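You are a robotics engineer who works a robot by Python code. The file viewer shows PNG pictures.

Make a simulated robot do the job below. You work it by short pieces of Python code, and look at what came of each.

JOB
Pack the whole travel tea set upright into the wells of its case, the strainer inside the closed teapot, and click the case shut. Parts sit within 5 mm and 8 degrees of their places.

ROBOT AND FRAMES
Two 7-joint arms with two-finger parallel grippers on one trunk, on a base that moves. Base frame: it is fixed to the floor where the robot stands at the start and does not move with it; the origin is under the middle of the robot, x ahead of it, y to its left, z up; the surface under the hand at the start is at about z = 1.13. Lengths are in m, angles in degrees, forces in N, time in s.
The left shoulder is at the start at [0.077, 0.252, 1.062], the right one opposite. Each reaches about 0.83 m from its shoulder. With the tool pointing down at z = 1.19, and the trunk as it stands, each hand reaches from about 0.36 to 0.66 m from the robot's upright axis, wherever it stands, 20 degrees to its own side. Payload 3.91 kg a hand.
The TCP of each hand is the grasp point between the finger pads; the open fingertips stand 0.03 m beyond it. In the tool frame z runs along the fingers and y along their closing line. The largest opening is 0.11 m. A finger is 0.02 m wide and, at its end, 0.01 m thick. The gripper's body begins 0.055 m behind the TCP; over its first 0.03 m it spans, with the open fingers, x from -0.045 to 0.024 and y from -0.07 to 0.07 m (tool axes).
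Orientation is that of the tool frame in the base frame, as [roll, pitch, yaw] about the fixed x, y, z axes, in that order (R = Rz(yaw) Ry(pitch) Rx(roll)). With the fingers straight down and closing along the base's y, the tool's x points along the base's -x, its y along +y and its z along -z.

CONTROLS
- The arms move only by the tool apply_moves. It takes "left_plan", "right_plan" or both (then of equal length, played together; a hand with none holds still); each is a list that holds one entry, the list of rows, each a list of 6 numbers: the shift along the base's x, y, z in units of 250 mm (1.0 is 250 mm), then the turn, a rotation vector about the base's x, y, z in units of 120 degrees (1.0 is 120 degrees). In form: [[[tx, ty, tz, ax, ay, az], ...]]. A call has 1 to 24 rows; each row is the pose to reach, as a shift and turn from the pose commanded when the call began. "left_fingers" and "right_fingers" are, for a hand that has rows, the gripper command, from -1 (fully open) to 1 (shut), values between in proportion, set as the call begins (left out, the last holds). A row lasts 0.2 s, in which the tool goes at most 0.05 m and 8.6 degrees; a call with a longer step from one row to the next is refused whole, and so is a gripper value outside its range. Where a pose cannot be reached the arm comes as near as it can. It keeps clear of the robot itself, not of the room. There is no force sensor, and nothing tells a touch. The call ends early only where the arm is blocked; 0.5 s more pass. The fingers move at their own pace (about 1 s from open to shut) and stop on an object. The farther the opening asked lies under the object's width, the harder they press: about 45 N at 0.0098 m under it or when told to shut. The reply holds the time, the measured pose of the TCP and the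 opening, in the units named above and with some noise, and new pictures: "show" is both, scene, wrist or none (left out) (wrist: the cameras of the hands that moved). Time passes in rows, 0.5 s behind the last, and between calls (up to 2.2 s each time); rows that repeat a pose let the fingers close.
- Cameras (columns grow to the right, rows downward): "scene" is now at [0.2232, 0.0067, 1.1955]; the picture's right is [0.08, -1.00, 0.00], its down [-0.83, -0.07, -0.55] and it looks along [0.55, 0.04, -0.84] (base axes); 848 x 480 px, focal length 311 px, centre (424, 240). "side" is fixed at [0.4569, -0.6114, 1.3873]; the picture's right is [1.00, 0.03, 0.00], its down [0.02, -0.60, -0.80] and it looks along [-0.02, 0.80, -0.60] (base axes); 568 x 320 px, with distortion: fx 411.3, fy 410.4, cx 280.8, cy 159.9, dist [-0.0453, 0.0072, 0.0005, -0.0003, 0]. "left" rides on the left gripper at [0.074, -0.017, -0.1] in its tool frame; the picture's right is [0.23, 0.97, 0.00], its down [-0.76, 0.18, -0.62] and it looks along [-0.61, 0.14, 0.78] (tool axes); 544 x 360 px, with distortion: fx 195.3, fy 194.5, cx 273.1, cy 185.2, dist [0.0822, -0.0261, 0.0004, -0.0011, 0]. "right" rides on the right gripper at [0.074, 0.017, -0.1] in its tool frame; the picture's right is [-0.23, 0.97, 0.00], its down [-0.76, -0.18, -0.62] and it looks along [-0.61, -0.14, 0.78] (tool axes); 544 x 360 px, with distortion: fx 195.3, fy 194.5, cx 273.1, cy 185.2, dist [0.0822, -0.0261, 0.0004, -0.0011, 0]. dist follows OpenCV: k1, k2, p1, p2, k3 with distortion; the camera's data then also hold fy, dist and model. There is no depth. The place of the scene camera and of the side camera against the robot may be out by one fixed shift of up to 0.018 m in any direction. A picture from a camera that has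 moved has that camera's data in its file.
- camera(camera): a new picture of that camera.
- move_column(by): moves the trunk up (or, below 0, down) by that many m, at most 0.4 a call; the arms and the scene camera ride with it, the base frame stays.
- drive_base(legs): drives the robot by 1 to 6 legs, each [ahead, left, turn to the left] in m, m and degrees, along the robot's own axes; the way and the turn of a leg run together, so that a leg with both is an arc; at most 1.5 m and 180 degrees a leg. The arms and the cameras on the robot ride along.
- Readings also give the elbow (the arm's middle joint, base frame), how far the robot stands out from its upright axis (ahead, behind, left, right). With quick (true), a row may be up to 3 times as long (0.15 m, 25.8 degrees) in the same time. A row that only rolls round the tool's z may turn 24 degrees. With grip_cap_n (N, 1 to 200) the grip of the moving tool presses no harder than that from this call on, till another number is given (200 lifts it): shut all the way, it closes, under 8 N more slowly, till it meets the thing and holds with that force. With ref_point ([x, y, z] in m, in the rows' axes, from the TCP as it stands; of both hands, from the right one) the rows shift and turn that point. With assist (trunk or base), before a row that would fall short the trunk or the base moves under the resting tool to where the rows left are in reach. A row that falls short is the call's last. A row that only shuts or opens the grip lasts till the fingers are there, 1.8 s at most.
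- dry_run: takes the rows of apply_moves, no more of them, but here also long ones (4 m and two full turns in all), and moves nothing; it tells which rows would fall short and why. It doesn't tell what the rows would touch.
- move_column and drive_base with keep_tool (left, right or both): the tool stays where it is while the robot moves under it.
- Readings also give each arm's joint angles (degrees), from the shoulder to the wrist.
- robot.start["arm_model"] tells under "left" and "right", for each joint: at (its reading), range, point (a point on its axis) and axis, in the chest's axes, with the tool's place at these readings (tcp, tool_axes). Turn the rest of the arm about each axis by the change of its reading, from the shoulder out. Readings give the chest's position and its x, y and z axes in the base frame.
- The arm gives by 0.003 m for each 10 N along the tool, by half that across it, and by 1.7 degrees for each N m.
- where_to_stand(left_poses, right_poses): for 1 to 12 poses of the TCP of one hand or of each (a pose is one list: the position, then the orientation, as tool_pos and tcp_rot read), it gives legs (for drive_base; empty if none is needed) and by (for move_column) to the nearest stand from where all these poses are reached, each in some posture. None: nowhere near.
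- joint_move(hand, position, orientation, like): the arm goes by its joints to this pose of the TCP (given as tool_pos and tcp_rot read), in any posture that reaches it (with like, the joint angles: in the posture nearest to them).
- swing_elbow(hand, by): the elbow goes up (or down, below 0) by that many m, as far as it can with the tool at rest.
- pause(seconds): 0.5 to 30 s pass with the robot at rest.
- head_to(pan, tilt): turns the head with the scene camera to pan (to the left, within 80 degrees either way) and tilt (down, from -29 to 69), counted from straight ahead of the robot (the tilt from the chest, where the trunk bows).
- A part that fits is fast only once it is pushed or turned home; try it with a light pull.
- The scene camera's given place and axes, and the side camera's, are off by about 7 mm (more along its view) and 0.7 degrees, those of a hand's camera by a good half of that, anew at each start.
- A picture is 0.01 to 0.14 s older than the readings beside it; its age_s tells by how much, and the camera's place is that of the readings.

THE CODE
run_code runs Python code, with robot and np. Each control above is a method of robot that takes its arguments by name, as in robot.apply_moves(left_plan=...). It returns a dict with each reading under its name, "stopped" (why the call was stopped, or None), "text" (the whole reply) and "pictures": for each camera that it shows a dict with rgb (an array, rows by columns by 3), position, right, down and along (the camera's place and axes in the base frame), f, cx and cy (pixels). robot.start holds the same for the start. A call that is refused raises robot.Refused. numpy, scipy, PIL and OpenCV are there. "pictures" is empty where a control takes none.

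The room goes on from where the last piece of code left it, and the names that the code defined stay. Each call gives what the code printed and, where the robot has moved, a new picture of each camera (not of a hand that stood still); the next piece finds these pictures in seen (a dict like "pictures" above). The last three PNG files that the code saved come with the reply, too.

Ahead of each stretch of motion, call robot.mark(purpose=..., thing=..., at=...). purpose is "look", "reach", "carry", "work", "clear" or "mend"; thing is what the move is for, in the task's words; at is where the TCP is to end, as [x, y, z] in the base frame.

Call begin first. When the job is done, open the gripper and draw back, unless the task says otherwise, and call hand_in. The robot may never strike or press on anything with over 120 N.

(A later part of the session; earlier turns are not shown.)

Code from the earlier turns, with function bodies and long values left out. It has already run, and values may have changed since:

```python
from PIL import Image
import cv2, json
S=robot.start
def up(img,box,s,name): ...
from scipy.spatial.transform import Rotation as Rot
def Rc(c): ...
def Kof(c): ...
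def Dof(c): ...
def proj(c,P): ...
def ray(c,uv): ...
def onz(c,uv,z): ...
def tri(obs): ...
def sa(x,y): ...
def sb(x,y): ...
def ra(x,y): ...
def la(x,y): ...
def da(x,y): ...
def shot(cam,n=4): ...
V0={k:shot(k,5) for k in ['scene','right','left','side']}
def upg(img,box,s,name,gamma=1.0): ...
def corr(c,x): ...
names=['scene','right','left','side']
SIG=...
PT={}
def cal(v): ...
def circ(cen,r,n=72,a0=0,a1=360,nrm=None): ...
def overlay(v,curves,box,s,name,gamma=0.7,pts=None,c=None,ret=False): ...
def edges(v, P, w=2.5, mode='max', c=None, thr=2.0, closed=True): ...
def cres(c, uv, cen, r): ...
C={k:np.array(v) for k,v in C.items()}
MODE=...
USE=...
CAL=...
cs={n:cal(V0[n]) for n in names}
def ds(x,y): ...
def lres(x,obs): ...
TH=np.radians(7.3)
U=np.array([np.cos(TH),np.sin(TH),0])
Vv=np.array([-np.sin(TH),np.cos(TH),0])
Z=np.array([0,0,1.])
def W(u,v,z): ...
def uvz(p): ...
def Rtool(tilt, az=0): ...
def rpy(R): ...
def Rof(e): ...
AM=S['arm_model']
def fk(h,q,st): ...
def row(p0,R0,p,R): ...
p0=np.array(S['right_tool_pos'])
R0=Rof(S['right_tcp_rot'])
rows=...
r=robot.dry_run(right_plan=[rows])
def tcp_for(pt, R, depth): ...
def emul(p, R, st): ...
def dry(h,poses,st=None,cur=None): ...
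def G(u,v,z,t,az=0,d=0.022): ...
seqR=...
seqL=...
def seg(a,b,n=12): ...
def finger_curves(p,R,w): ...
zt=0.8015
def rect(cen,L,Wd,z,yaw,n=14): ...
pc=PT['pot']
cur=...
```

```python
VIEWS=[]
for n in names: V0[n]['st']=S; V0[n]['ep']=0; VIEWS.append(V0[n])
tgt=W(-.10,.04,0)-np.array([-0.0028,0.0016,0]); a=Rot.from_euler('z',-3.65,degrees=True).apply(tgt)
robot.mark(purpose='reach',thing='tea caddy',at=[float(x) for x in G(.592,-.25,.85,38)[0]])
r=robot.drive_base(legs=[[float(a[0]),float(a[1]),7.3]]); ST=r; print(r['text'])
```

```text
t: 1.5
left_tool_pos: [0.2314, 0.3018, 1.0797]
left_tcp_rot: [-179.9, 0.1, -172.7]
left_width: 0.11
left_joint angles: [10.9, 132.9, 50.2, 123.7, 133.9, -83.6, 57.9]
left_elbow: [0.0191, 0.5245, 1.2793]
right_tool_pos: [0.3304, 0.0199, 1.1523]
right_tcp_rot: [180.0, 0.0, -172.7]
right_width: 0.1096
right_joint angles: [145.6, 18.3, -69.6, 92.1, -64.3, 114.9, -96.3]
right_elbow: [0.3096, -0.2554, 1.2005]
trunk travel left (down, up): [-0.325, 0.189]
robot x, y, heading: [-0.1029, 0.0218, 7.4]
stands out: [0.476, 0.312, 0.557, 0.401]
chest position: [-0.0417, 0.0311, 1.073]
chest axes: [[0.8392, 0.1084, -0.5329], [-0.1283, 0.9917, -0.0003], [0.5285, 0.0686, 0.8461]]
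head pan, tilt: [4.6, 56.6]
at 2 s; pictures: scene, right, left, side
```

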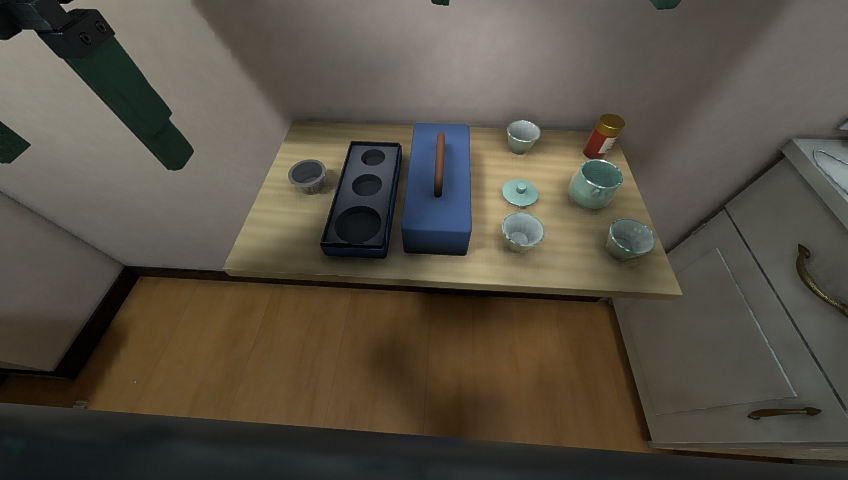

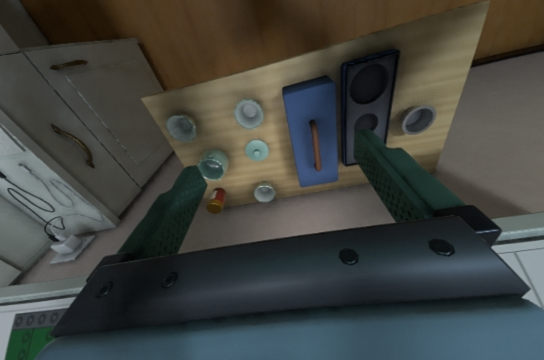

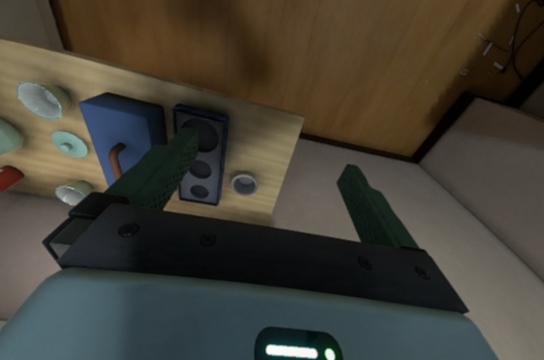

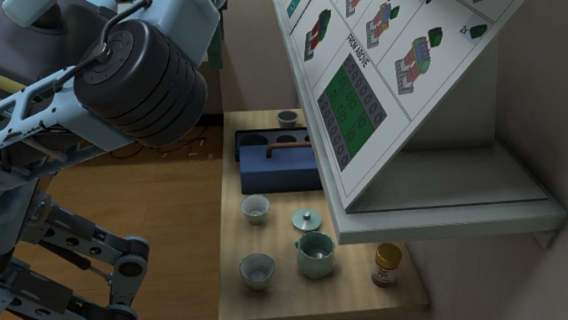

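```python
V1={k:shot(k,4) for k in names}
for n in names: V1[n]['st']=ST; V1[n]['ep']=1
C['pot']=np.r_[PT['pot'],.0308]; C['potin']=np.r_[PT['pot'],.028]
cur=[circ(v[:3],v[3],36) for v in C.values()]
overlay(V1['scene'],cur,(270,100,670,275),3.8,'a.png')
overlay(V1['right'],cur,(140,30,460,225),4.4,'b.png')
overlay(V1['left'],cur,(0,60,300,230),4.6,'c.png')
```

```text
at 2 s; pictures: a.png, b.png, c.png
```

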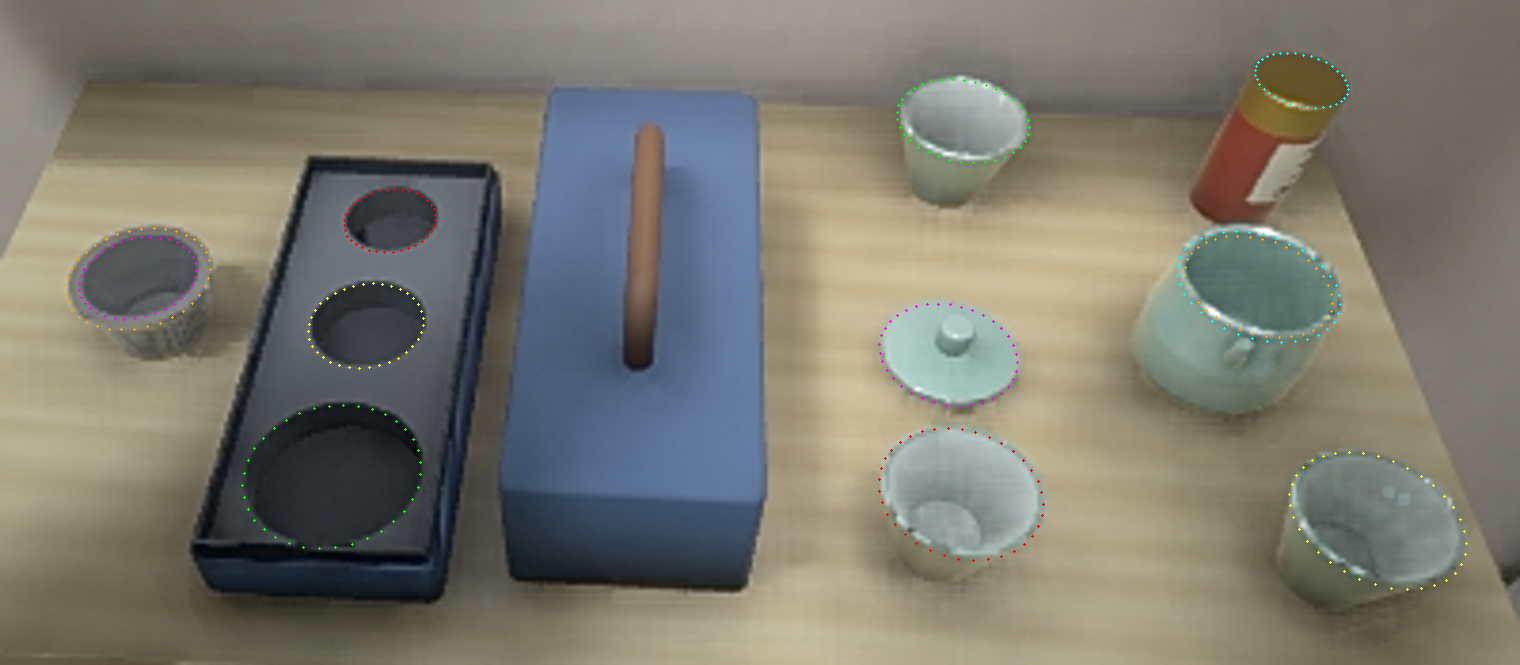

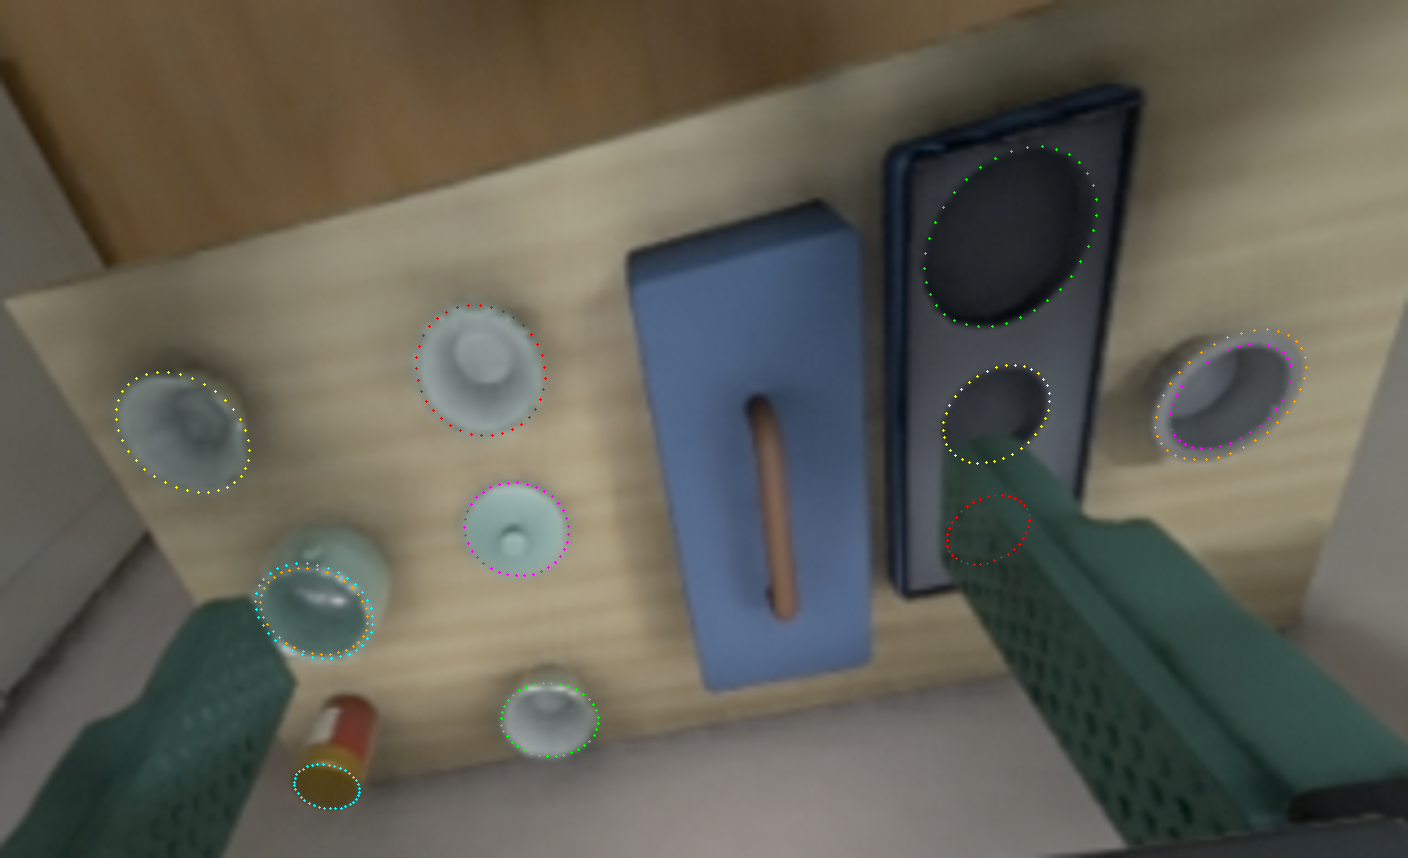

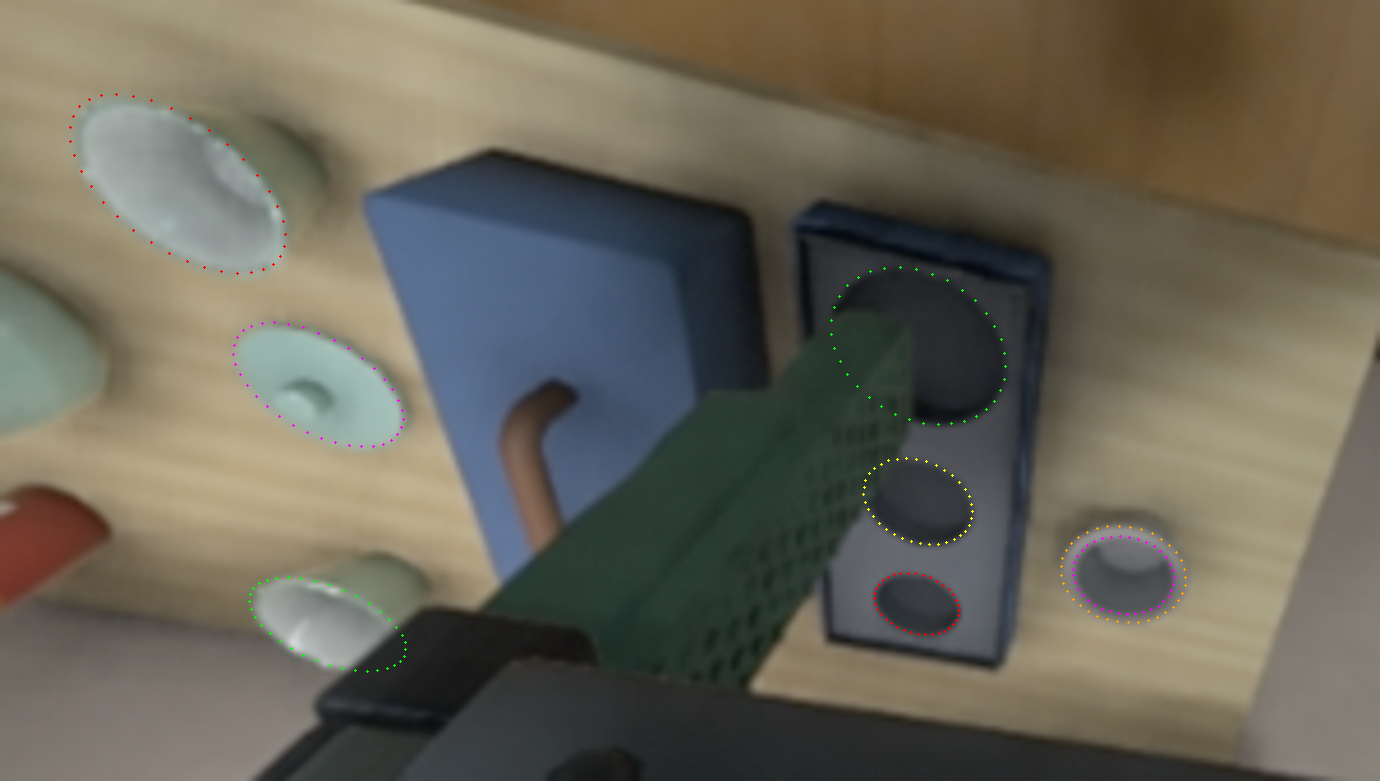

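```python
from scipy.sparse import lil_matrix
MODE.update({'potin':'up'})
OBS=[]   # (view,key,uv)
def fingermask(v,uv):
    if v['name'] not in('left','right') or len(uv)==0: return np.ones(len(uv),bool)
    h=v['name']; st=v['st']; p=np.array(st[h+'_tool_pos']); R=Rof(st[h+'_tcp_rot']); w=st[h+'_width']; c=cal(v)
    M=np.zeros((360,544),np.uint8)
    for sg in(1,-1):
        B=np.array([[x,sg*(w/2+y),z] for x in(-.011,.011) for y,z in((0,.028),(.011,.028),(.02,-.005),(0,-.055),(.025,-.055))])
        cv2.fillConvexPoly(M,cv2.convexHull(proj(c,B@R.T+p).astype(np.int32)),1)
    poly=np.array([[30,360],[45,235],[95,190],[470,255],[510,360]]) if h=='left' else np.array([[30,360],[90,250],[440,200],[500,205],[544,300],[544,360]])
    cv2.fillPoly(M,[poly.astype(np.int32)],1)
    M=cv2.dilate(M,np.ones((5,5),np.uint8))
    return M[np.clip(uv[:,1].astype(int),0,359),np.clip(uv[:,0].astype(int),0,543)]==0
def calv(v):
    c=cal(v)
    return corr(c,v['d']) if 'd' in v else c
def getE(v,k,w=1.5,n=48,arc=None,mode=None):
    c=calv(v); P=circ(C[k][:3],C[k][3],n)
    if np.min((P-c['position'])@c['along'])<.03: return np.zeros((0,2))
    uv=edges(v,P,w=w,mode=mode or MODE[k.split('#')[0]],c=c)
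    if len(uv): uv=uv[fingermask(v,uv)]
    if arc is not None and len(uv):
        Q=onz(c,uv,C[k][2])-C[k][:3]; a=np.degrees(np.arctan2(Q@Vv,Q@U)); uv=uv[((a-arc[0])%360)<=((arc[1]-arc[0])%360)]
    return uv
def addobs(v,keys,w=1.5,**kw):
    global OBS
    if not any(v is q for q in VIEWS): VIEWS.append(v)
    for k in keys:
        OBS=[o for o in OBS if not(o[0] is v and o[1]==k)]
        uv=getE(v,k,w,**kw)
        if len(uv)>=6: OBS.append((v,k,uv))
TIES=[('wellS','wellM',[2]),('wellL','wellM',[2]),('cupA','cupB',[2,3]),('cupA','cupC',[2,3]),('strin','strainer',[0,1,2]),('potin','pot',[0,1,2])]
def BA(verbose=True):
    global CAL
    ks=sorted({o[1] for o in OBS}); vs=[v for v in VIEWS if any(o[0] is v for o in OBS)]
    ki={k:24+4*j for j,k in enumerate(ks)}; o0=24+4*len(ks); vi={id(v):o0+6*j for j,v in enumerate(vs)}
    x0=np.r_[np.concatenate([CAL[n] for n in names]),np.concatenate([C[k] for k in ks]),np.concatenate([v.get('d',np.zeros(6)) for v in vs])]
    sv=np.array([np.radians(.06)]*3+[.0004]*3)
    def lin(x):
        N=len(x); H=np.zeros((N,N)); g=np.zeros(N); cost=0
        def prior(idx,sig):
            for i,s_ in zip(idx,sig): H[i,i]+=1/s_**2; g[i]+=x[i]/s_**2
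        for i,n in enumerate(names): prior(range(6*i,6*i+6),SIG[n])
        for v in vs: prior(range(vi[id(v)],vi[id(v)]+6),sv*(.1 if v['name']=='side' else 1))
        for k in ks:
            for j in range(4): H[ki[k]+j,ki[k]+j]+=1/.02**2
        for a,b,dims in TIES:
            if a in ki and b in ki:
                for d in dims:
                    i,j=ki[a]+d,ki[b]+d; w=1/.0004**2; e=x[i]-x[j]
                    H[i,i]+=w;H[j,j]+=w;H[i,j]-=w;H[j,i]-=w;g[i]+=w*e;g[j]-=w*e
        for v,k,uv in OBS:
            ci=6*names.index(v['name']); di=vi[id(v)]
            cb=corr(v,x[ci:ci+6]); d=x[di:di+6]; cc=x[ki[k]:ki[k]+4]
            f=lambda d,cc: cres(corr(cb,d),uv,cc[:3],cc[3])
            r=f(d,cc); Jd=np.stack([(f(d+1e-5*e,cc)-r)/1e-5 for e in np.eye(6)],1); Jc=np.stack([(f(d,cc+1e-5*e)-r)/1e-5 for e in np.eye(4)],1)
            J=np.c_[Jd,Jd,Jc]; idx=np.r_[ci:ci+6,di:di+6,ki[k]:ki[k]+4]
            w=1/(1+(r/.4)**2)/0.8**2
            H[np.ix_(idx,idx)]+=J.T@(J*w[:,None]); g[idx]+=J.T@(w*r)
        return H,g
    x=x0.copy()
    for it in range(6):
        H,g=lin(x); x=x-np.linalg.solve(H,g)
    sd_=np.sqrt(np.diag(np.linalg.inv(H)))
    CAL={n:x[6*i:6*i+6] for i,n in enumerate(names)}
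    for k in ks: C[k]=x[ki[k]:ki[k]+4]
    for v in vs: v['d']=x[vi[id(v)]:vi[id(v)]+6]
    if verbose:
        for i,n in enumerate(names): print(n,np.degrees(CAL[n][:3]).round(2),(CAL[n][3:]*1000).round(1),'sd',(sd_[6*i+3:6*i+6]*1000).round(1))
        for k in ks: print(k,uvz(C[k][:3]),round(C[k][3],4),'sd',(sd_[ki[k]:ki[k]+3]*1000).round(1),[round(float(np.median(np.abs(cres(calv(v),uv,C[k][:3],C[k][3])))),2) for v,kk,uv in OBS if kk==k])
        print('view d', [(v['name'],round(float(np.degrees(np.linalg.norm(v['d'][:3]))),2),round(float(np.linalg.norm(v['d'][3:])*1000),1)) for v in vs])
def addall():
    for n in names:
        addobs(V0[n],[k for m,k in USE if m==n]+(['potin'] if n in('scene','right','side','left') else []))
    addobs(V1['scene'],['cupA','cupB','cupC','potlid','wellS','wellM','wellL','strin','strainer','caddytop','potin'])
    addobs(V1['right'],['cupA','cupB','cupC','potlid','wellM','wellL','strin','strainer','potin'])
    addobs(V1['left'],['cupA','potlid','wellS','wellM','wellL','strin','strainer'])
addall(); BA(False); addall(); BA()
```

```text
scene [-0.    0.08  1.05] [10.6  3.3 -5.3] sd [1.9 2.  1.9]
right [ 0.34 -0.22  0.18] [ 1.8 -2.9  3.7] sd [1.9 2.  1.9]
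left [ 0.13  0.12 -0.49] [-0.4  2.8 -3.6] sd [2.1 2.1 2. ]
side [ 0.14 -0.22 -0.06] [ 0.1 -1.   1.4] sd [3.3 2.8 3.2]
caddytop [ 0.5894 -0.2473  0.8739] 0.0191 sd [2.5 2.1 2.4] [0.2, 0.2, 0.44, 0.19]
cupA [ 0.3803 -0.0851  0.8441] 0.0297 sd [2.  1.9 2.3] [0.1, 0.09, 0.1, 0.1, 0.08, 0.11, 0.11]
cupB [ 0.3772 -0.2327  0.8442] 0.0297 sd [2.  1.9 2.4] [0.1, 0.1, 0.1, 0.11, 0.1]
cupC [ 0.5942 -0.1094  0.8442] 0.0301 sd [2.6 2.1 2.4] [0.2, 0.1, 0.2, 0.1]
potin [ 0.4781 -0.2082  0.8602] 0.0275 sd [2.2 2.  2.3] [0.23, 0.11, 0.28, 0.19, 0.15, 0.19]
potlid [ 0.4793 -0.0992  0.8102] 0.0296 sd [2.2 2.  2.4] [0.11, 0.09, 0.19, 0.19, 0.11, 0.1, 0.21]
strainer [0.4793 0.2521 0.8363] 0.0305 sd [2.4 2.5 2.4] [0.09, 0.18, 0.1, 0.1, 0.11, 0.15]
strin [0.4795 0.2521 0.8365] 0.0246 sd [2.4 2.5 2.4] [0.09, 0.1, 0.09, 0.19, 0.09, 0.1, 0.2]
wellL [0.3871 0.1523 0.8272] 0.0346 sd [2.1 2.2 2.4] [0.1, 0.1, 0.1, 0.1, 0.09, 0.1]
wellM [0.4659 0.1522 0.8272] 0.0244 sd [2.3 2.3 2.4] [0.09, 0.01, 0.1, 0.01, 0.1, 0.1]
wellS [0.5309 0.1522 0.8272] 0.0208 sd [2.4 2.4 2.4] [0.1, 0.1, 0.1, 0.1, 0.09]
view d [('scene', 0.02, 0.3), ('right', 0.04, 0.2), ('left', 0.03, 0.1), ('side', 0.0, 0.0), ('scene', 0.02, 0.3), ('right', 0.03, 0.2), ('left', 0.03, 0.2)]
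at 2 s; pictures: none, as the robot has not moved
```

```python
from scipy.interpolate import CubicSpline, PchipInterpolator
from scipy.spatial.transform import Slerp
CMD={h:(np.array(ST[h+'_tool_pos']),Rof(ST[h+'_tcp_rot'])) for h in('left','right')}
def meas(h,st=None):
    st=st or ST; return np.array(st[h+'_tool_pos']),Rof(st[h+'_tcp_rot'])
def path(start,wps,vmax=0.04,wmax=7.0,n=None,ease=(1.5,2.5)):
    P=np.array([start[0]]+[w[0] for w in wps]); Rs=[start[1]]+[w[1] for w in wps]
    rv=np.array([Rot.from_matrix(R@Rs[0].T).as_rotvec() for R in Rs])
    d=np.maximum(np.maximum(np.linalg.norm(np.diff(P,axis=0),axis=1)/vmax,np.degrees(np.linalg.norm(np.diff(rv,axis=0),axis=1))/wmax),1e-3)
    s=np.r_[0,np.cumsum(d)]; f=PchipInterpolator(s,np.c_[P,rv])
    ss=np.linspace(0,s[-1],400); X=f(ss)
    dl=np.maximum(np.maximum(np.linalg.norm(np.diff(X[:,:3],axis=0),axis=1)/vmax,np.degrees(np.linalg.norm(np.diff(X[:,3:],axis=0),axis=1))/wmax),1e-9)
    L=np.r_[0,np.cumsum(dl)]
    a,b=ease; N=n or max(2,int(np.ceil(L[-1]+(a+b)/2)))
    t=np.linspace(0,N,2000); vel=np.minimum(1,np.minimum((t+1e-6)/max(a,1e-3),(N-t+1e-6)/max(b,1e-3))); cum=np.r_[0,np.cumsum((vel[1:]+vel[:-1])/2)]; cum*=L[-1]/cum[-1]
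    si=np.interp(np.interp(np.arange(1,N+1),t,cum),L,ss); Y=f(si)
    return [(y[:3],Rot.from_rotvec(y[3:]).as_matrix()@Rs[0]) for y in Y]
def rows_of(h,pl): return [[float(x) for x in row(*CMD[h],p,R)] for p,R in pl]
def simik(h,pl,q=None,st=None):
    st=st or ST; q=np.array(q if q is not None else st[h+'_joint angles'],float); rg=np.array(AM[h]['range']); out=[]
    for p,R in pl:
        for it in range(12):
            t,Rt,pts,ax=fk(h,q,st); e=np.r_[p-t,Rot.from_matrix(R@Rt.T).as_rotvec()*.2]
            J=np.r_[np.cross(ax,t-pts).T,ax.T*.2]
            dq=np.degrees(J.T@np.linalg.solve(J@J.T+1e-5*np.eye(6),e)); q=np.clip(q+dq*min(1,5/max(abs(dq).max(),1e-9)),rg[:,0],rg[:,1])
        out.append((q.copy(),pts.copy(),np.linalg.norm(e)))
    return out
def shelfd(p):
    u,v,z=uvz(p); return np.hypot(max(.447-u,0),max(1.116-z,0))
def report(h,pl,q=None,every=2):
    o=simik(h,pl,q)
    for i,((p,R),(q,pts,e)) in enumerate(zip(pl,o)):
        if i%every==0 or i==len(pl)-1:
            fa=min(shelfd(x) for x in np.linspace(pts[3],pts[5],12))
            print(i,'tcp',uvz(p).round(3),'wr',uvz(pts[5]).round(3),'el',uvz(pts[3]).round(2),'shelf wr %.3f fore %.3f'%(shelfd(pts[5]),fa),'cam',uvz(p+R@[.074,.017*(1 if h=='right' else -1),-.1]).round(3),q.round(0),'' if e<2e-3 else 'ERR%.3f'%e)
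    return o[-1][0]
def fing(w): return float(np.clip(1-2*w/0.11,-1,1))
def go(h,pl,w=None,cap=None,check=True,other=None,**kw):
    global ST
    args={h+'_plan':[rows_of(h,pl)]}
    if other: args[other[0]+'_plan']=[rows_of(other[0],other[1])]
    if check:
        t=robot.dry_run(**args)['text']
        if 'every row is in reach' not in t: print('DRY:',t); return None
    if w is not None: args[h+'_fingers']=fing(w)
    if other and len(other)>2 and other[2] is not None: args[other[0]+'_fingers']=fing(other[2])
    if cap is not None: args['grip_cap_n']=cap
    r=robot.apply_moves(**args,**kw); ST=r; CMD[h]=pl[-1]
    if other: CMD[other[0]]=other[1][-1]
    for hh in [h]+([other[0]] if other else []):
        p,R=meas(hh)
        print(hh,'t',r['t'],'stopped',r['stopped'],'tcp',uvz(p),'err mm',(uvz(p-CMD[hh][0])*1000).round(1),'rot err',uvz(np.degrees(Rot.from_matrix(R@CMD[hh][1].T).as_rotvec())).round(2),'w',r[hh+'_width'],'q',r[hh+'_joint angles'],'elbow',uvz(r[hh+'_elbow']).round(3))
    extra=[k for k in r if k not in S]
    if extra: print({k:r[k] for k in extra})
    return r
def look(cam,n=3):
    v=shot(cam,n); v['st']=ST; return v
pl=path(CMD['right'],[G(.385,-.17,1.04,18,8,.014),G(.47,-.285,.93,40,20,.014)],vmax=.042)
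q=report('right',pl)
print(robot.dry_run(right_plan=[rows_of('right',pl)])['text'])
pl2=path(pl[-1],[G(.589,-.247,.85,40,20,.014)]); report('right',pl2,q);
```

```text
0 tcp [ 0.333 -0.034  1.146] wr [ 0.329 -0.034  1.336] el [ 0.27 -0.3   1.2 ] shelf wr 0.118 fore 0.118 cam [ 0.257 -0.017  1.244] [145.  20. -70.  94. -66. 114. -97.] 
2 tcp [ 0.351 -0.099  1.106] wr [ 0.324 -0.1    1.294] el [ 0.26 -0.37  1.16] shelf wr 0.123 fore 0.123 cam [ 0.263 -0.087  1.194] [ 140.   33.  -70.  107.  -74.  111. -105.] 
4 tcp [ 0.376 -0.162  1.06 ] wr [ 0.322 -0.169  1.242] el [ 0.22 -0.44  1.12] shelf wr 0.125 fore 0.125 cam [ 0.276 -0.158  1.135] [ 133.   46.  -70.  116.  -85.  104. -117.] 
6 tcp [ 0.408 -0.219  1.012] wr [ 0.327 -0.237  1.182] el [ 0.18 -0.49  1.08] shelf wr 0.120 fore 0.120 cam [ 0.297 -0.226  1.069] [ 125.   59.  -70.  121.  -97.   91. -131.] 
8 tcp [ 0.445 -0.269  0.962] wr [ 0.339 -0.303  1.116] el [ 0.13 -0.52  1.05] shelf wr 0.108 fore 0.108 cam [ 0.327 -0.289  1.   ] [ 115.   69.  -72.  120. -106.   71. -146.] 
10 tcp [ 0.462 -0.288  0.941] wr [ 0.347 -0.33   1.086] el [ 0.11 -0.52  1.05] shelf wr 0.104 fore 0.104 cam [ 0.342 -0.313  0.97 ] [ 111.   72.  -73.  117. -108.   61. -152.] 
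every row is in reach
0 tcp [ 0.471 -0.285  0.934] wr [ 0.357 -0.327  1.08 ] el [ 0.12 -0.52  1.04] shelf wr 0.097 fore 0.097 cam [ 0.352 -0.31   0.963] [ 110.   70.  -73.  115. -109.   61. -152.] 
2 tcp [ 0.528 -0.267  0.896] wr [ 0.414 -0.308  1.041] el [ 0.17 -0.49  1.02] shelf wr 0.082 fore 0.082 cam [ 0.409 -0.292  0.925] [ 108.   61.  -75.  103. -113.   57. -154.] 
4 tcp [ 0.575 -0.252  0.865] wr [ 0.46  -0.294  1.01 ] el [ 0.2  -0.46  1.01] shelf wr 0.106 fore 0.106 cam [ 0.455 -0.277  0.894] [ 107.   52.  -77.   92. -114.   54. -157.] 
5 tcp [ 0.581 -0.25   0.861] wr [ 0.466 -0.292  1.006] el [ 0.2  -0.46  1.01] shelf wr 0.110 fore 0.110 cam [ 0.461 -0.275  0.89 ] [ 107.   51.  -77.   90. -114.   53. -158.]
at 2 s; pictures: scene, side
```

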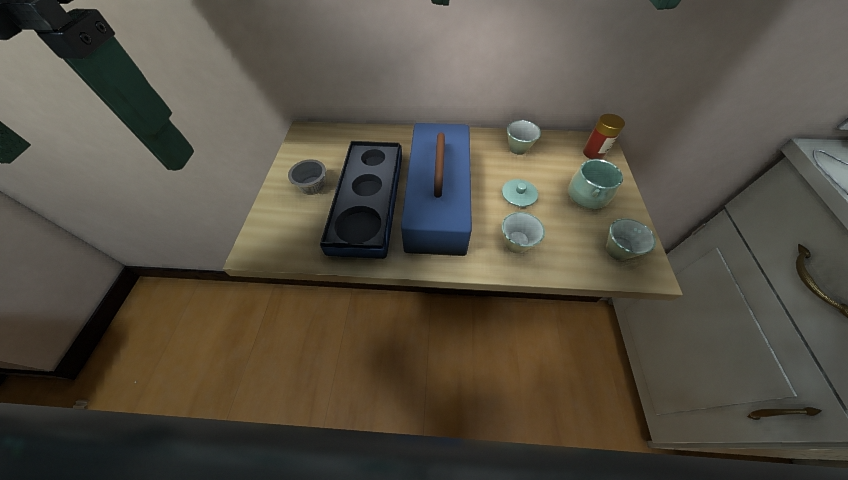

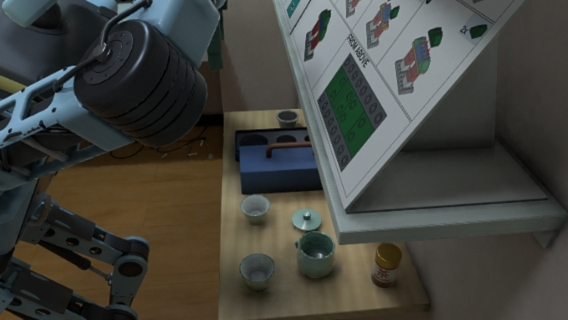

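```python
p,e=tri([(calv(V0['scene']),(729,143)),(calv(V1['scene']),(793,139))]); print('counter corner',uvz(p),e)
if uvz(p)[1]<-0.62:
    robot.mark(purpose='reach',thing='tea caddy',at=[float(x) for x in G(.589,-.247,.85,40,20,.014)[0]])
    r=go('right',pl,w=0.066)
```

```text
counter corner [ 0.6692 -0.6552  0.7905] [array([ 0.4, -0.1]), array([-0.5,  0. ])]
right t 4.2 stopped None tcp [ 0.4605 -0.2899  0.9395] err mm [-1.  -1.8 -1.2] rot err [ 0.07 -0.19  0.2 ] w 0.0657 q [117.8, 72.9, -80.8, 117.2, -106.9, 58.8, -151.5] elbow [ 0.106 -0.523  1.058]
{"right joints allow a turn about the tool's z of": [320.0, -20.0]}
at 4 s; pictures: scene, right, side
```

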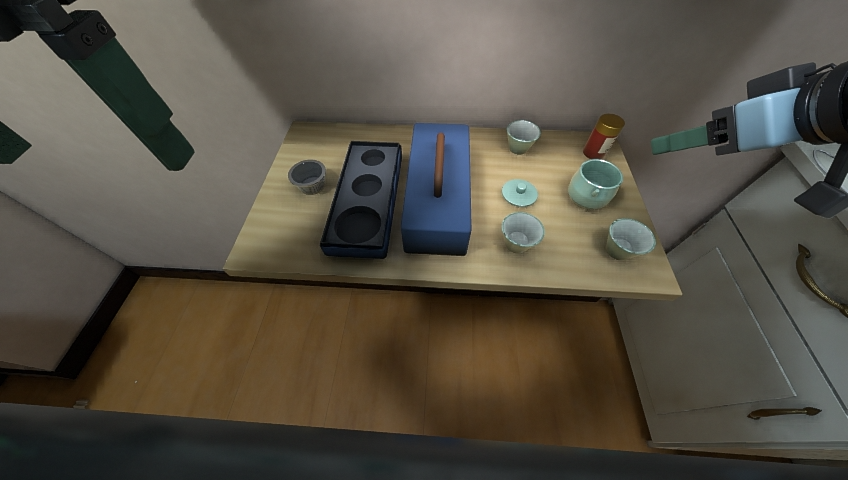

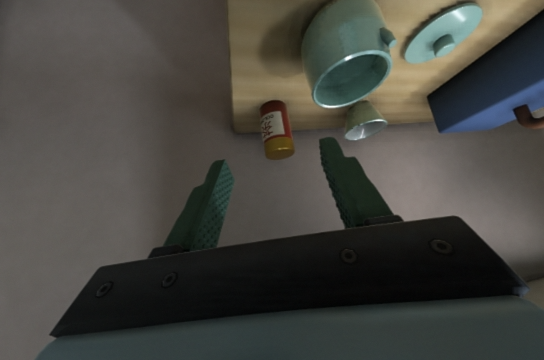

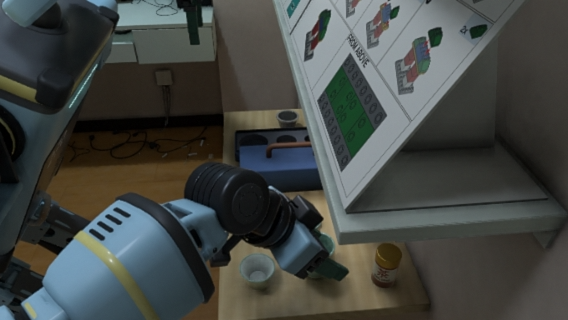

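```python
V2={k:look(k) for k in ['scene','right','side']}
p,R=meas('right')
def toolc(L,p,R): return np.array(L)@R.T+p
ang=np.radians(np.arange(0,360,10))
cur=[toolc(seg([0,0,.026],[0,0,-.19],23),p,R),toolc(np.c_[.05*np.cos(ang),0*ang,-.19+.05*np.sin(ang)],p,R),
     toolc(np.c_[.074+.02*np.cos(ang),.017+0*ang,-.1+.02*np.sin(ang)],p,R),toolc(seg([-.045,0,-.055],[-.045,0,-.14]),p,R),toolc(seg([.024,0,-.055],[.024,0,-.14]),p,R)]
overlay(V2['scene'],cur,(630,30,848,240),5,'a.png',.6)
overlay(V2['side'],cur,(150,140,420,310),5,'b.png',.6)
overlay(V2['right'],[circ(v[:3],v[3],36) for v in C.values()],(190,0,544,200),4.2,'c.png',.6)
```

```text
at 4 s; pictures: a.png, b.png, c.png
```

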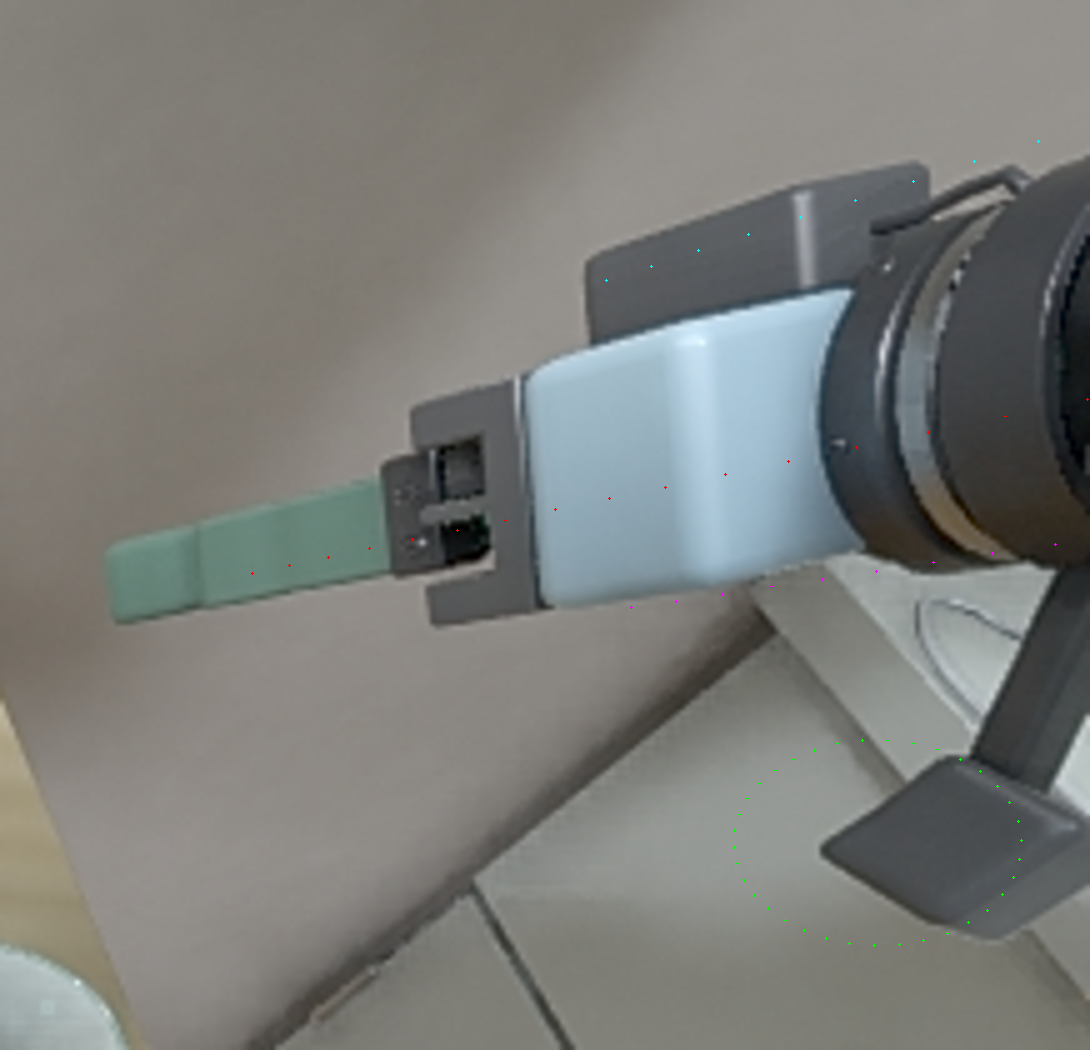

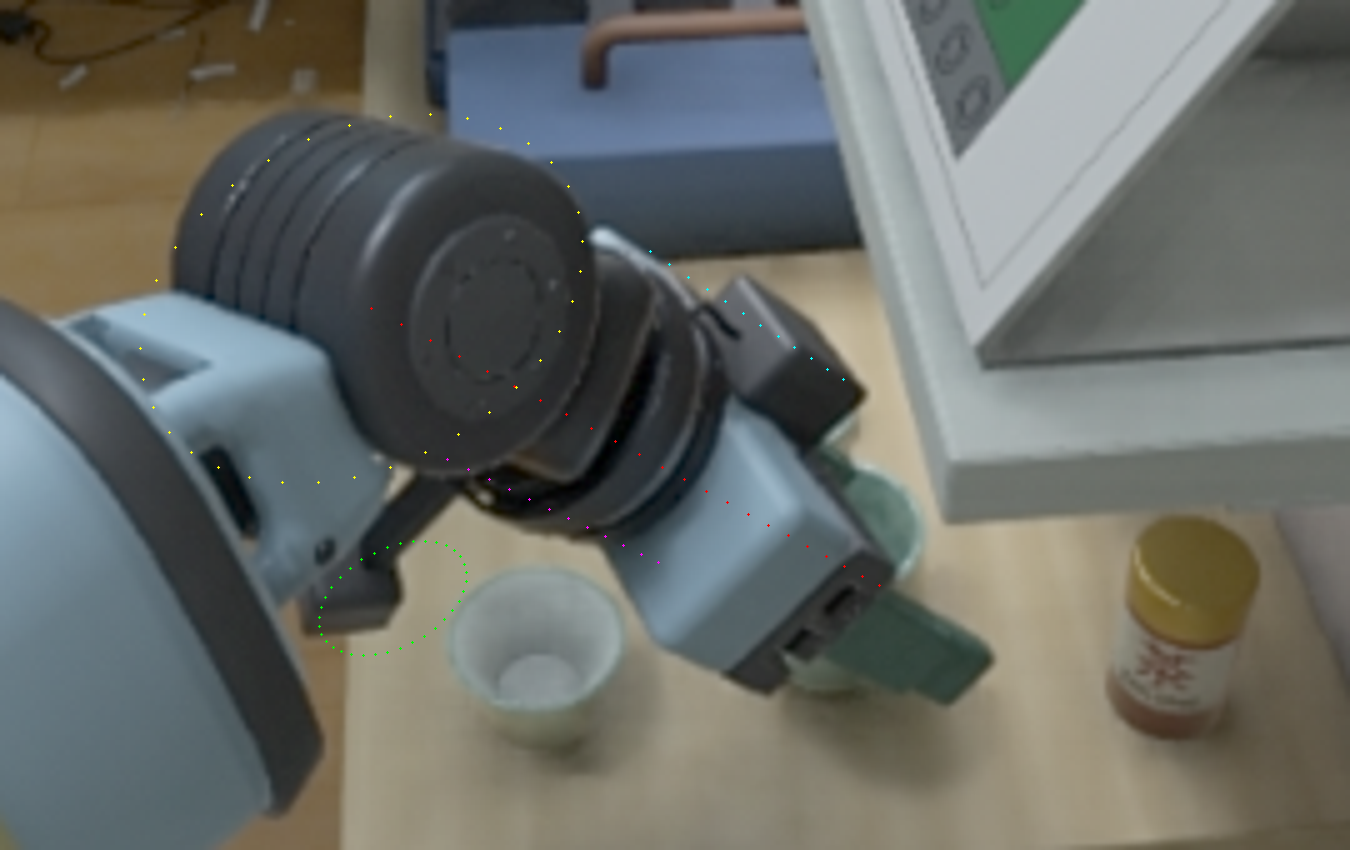

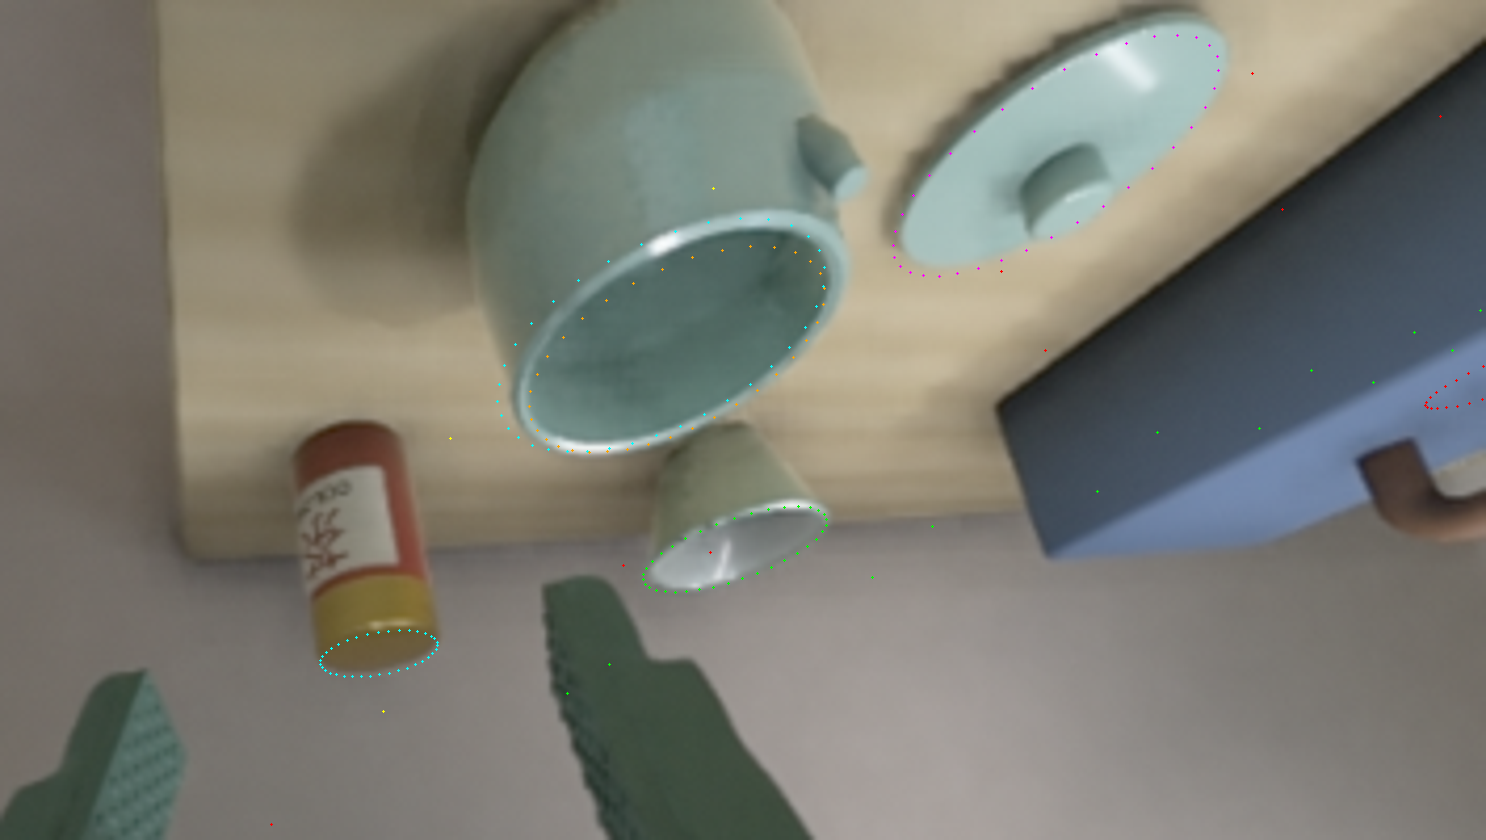

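```python
addobs(V2['right'],['potin','potlid','cupC'],w=5); BA(False)
addobs(V2['right'],['potin','potlid','cupC'],w=2); addobs(V2['scene'],['cupA','cupB','cupC','potlid','wellS','wellM','wellL','strin','strainer','caddytop','potin']); BA()
C['pot'][:3]=C['potin'][:3]
def ov(v,cur,box,s,name,g=.6,**k): overlay(v,cur,box,s,name,g,c=calv(v),**k)
pts=np.concatenate([o[2] for o in OBS if o[0] is V2['right']])
ov(V2['right'],[circ(v[:3],v[3],36) for v in C.values()]+[circ([*C['caddytop'][:2],C['caddytop'][2]-.0715],.0188,36)],(240,0,500,170),5.5,'c.png',pts=pts)
```

```text
scene [-0.07  0.1   1.09] [11.4  4.8 -4. ] sd [1.7 1.6 1.4]
right [ 0.53 -0.31  0.15] [ 1.3 -3.3  5.6] sd [1.6 1.6 1.2]
left [ 0.17  0.1  -0.46] [-1.4  1.  -2.2] sd [1.9 1.6 1.3]
side [ 0.17 -0.27  0.01] [-0.1  1.9  2. ] sd [2.7 2.1 2.7]
caddytop [ 0.5884 -0.2484  0.8715] 0.0192 sd [1.1 1.8 1.5] [0.2, 0.18, 0.46, 0.18, 0.21]
cupA [ 0.3793 -0.0861  0.8421] 0.0297 sd [1.1 1.6 1.5] [0.11, 0.08, 0.12, 0.11, 0.09, 0.12, 0.12, 0.08]
cupB [ 0.3762 -0.2337  0.8421] 0.0297 sd [1.2 1.6 1.5] [0.08, 0.13, 0.1, 0.12, 0.08, 0.14]
cupC [ 0.593  -0.1105  0.8421] 0.0301 sd [1.  1.7 1.5] [0.16, 0.08, 0.18, 0.12, 0.37, 0.19]
potin [ 0.4772 -0.2094  0.8579] 0.0276 sd [1.  1.7 1.5] [0.16, 0.2, 0.3, 0.17, 0.15, 0.19, 0.1, 0.12]
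potlid [ 0.4781 -0.1001  0.8084] 0.0295 sd [1.  1.7 1.6] [0.12, 0.05, 0.18, 0.15, 0.15, 0.08, 0.22, 0.19, 0.15]
strainer [0.4783 0.2507 0.8345] 0.0304 sd [1.3 1.9 1.6] [0.08, 0.16, 0.1, 0.11, 0.12, 0.15, 0.11]
strin [0.4785 0.2508 0.8346] 0.0246 sd [1.3 1.9 1.6] [0.09, 0.09, 0.09, 0.16, 0.09, 0.1, 0.2, 0.09]
wellL [0.3862 0.1512 0.8254] 0.0345 sd [1.3 1.7 1.6] [0.09, 0.1, 0.09, 0.1, 0.09, 0.1, 0.07]
wellM [0.465  0.151  0.8254] 0.0244 sd [1.2 1.8 1.6] [0.09, 0.02, 0.09, 0.02, 0.1, 0.08, 0.07]
wellS [0.5298 0.1509 0.8253] 0.0208 sd [1.2 1.8 1.6] [0.09, 0.09, 0.1, 0.09, 0.09, 0.06]
view d [('scene', 0.03, 0.4), ('right', 0.05, 0.2), ('left', 0.04, 0.1), ('side', 0.0, 0.0), ('scene', 0.02, 0.2), ('right', 0.03, 0.2), ('left', 0.03, 0.2), ('right', 0.02, 0.1), ('scene', 0.01, 0.2)]
at 4 s; pictures: c.png
```

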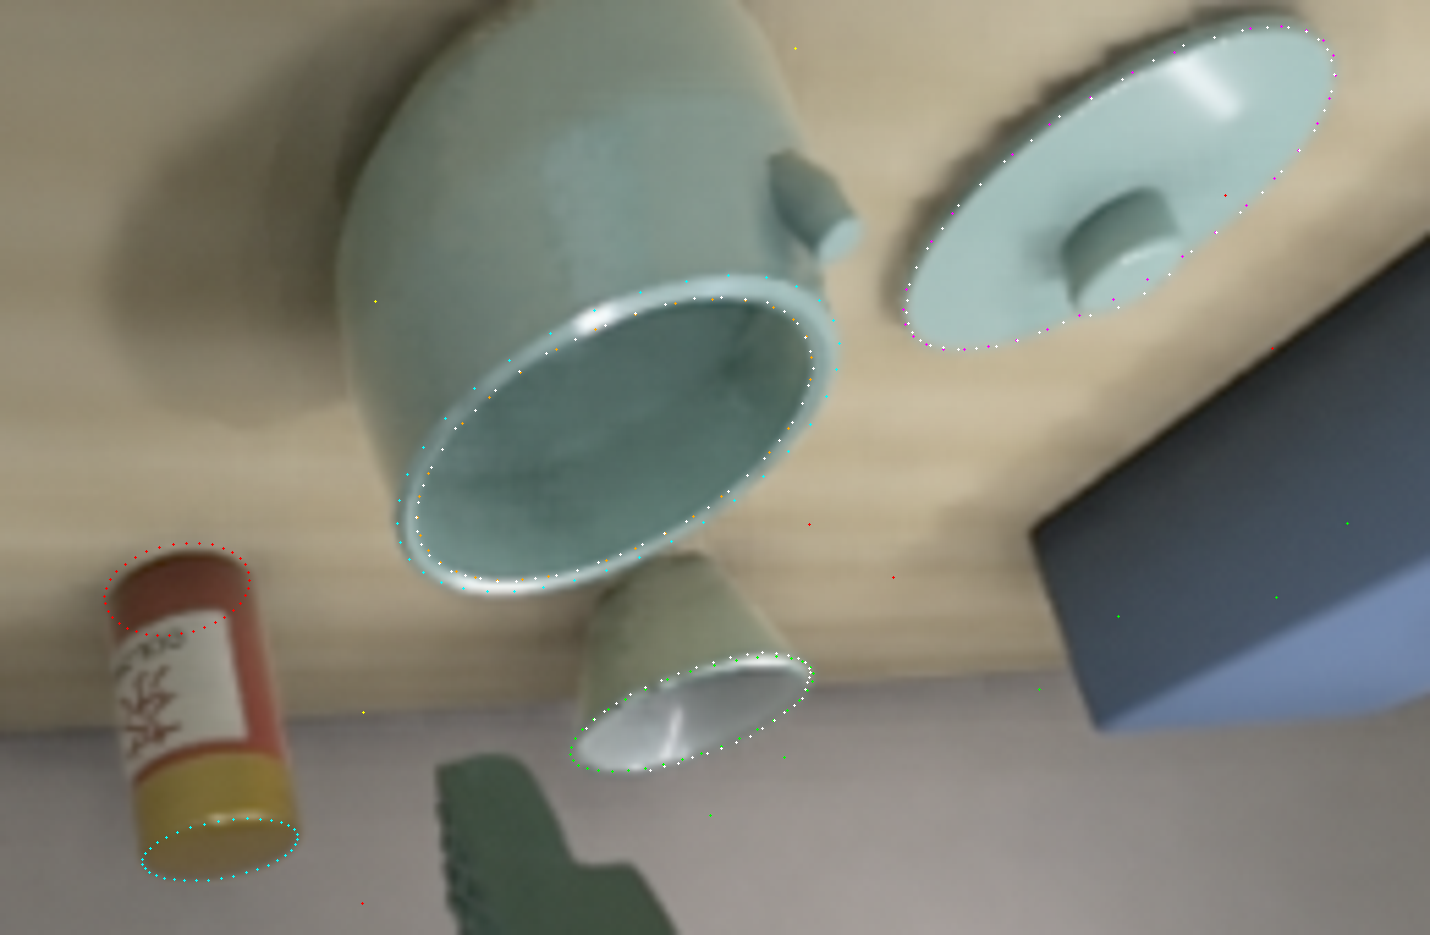

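```python
def tiles(items,name,s=10,g=.5):
    ims=[]
    for v,box in items:
        a=(255*(np.clip(v['flt'],0,255)/255.)**g).astype(np.uint8)
        im=Image.fromarray(a).crop(box); ims.append(im.resize((im.width*s,im.height*s),Image.BICUBIC))
    Wd=sum(i.width for i in ims); H=max(i.height for i in ims); o=Image.new('RGB',(Wd,H)); x=0
    for i in ims: o.paste(i,(x,0)); x+=i.width
    o.save(name)
tiles([(V1['right'],(180,150,220,200)),(V1['right'],(340,120,380,170)),(V0['right'],(180,150,220,200))],'a.png')
tiles([(V2['right'],(205,145,245,195)),(V2['right'],(305,125,345,175))],'b.png')
tiles([(V1['left'],(170,115,210,165)),(V1['left'],(325,150,365,200)),(V0['left'],(170,115,210,165))],'c.png')
```

```text
at 4 s; pictures: a.png, b.png, c.png
```

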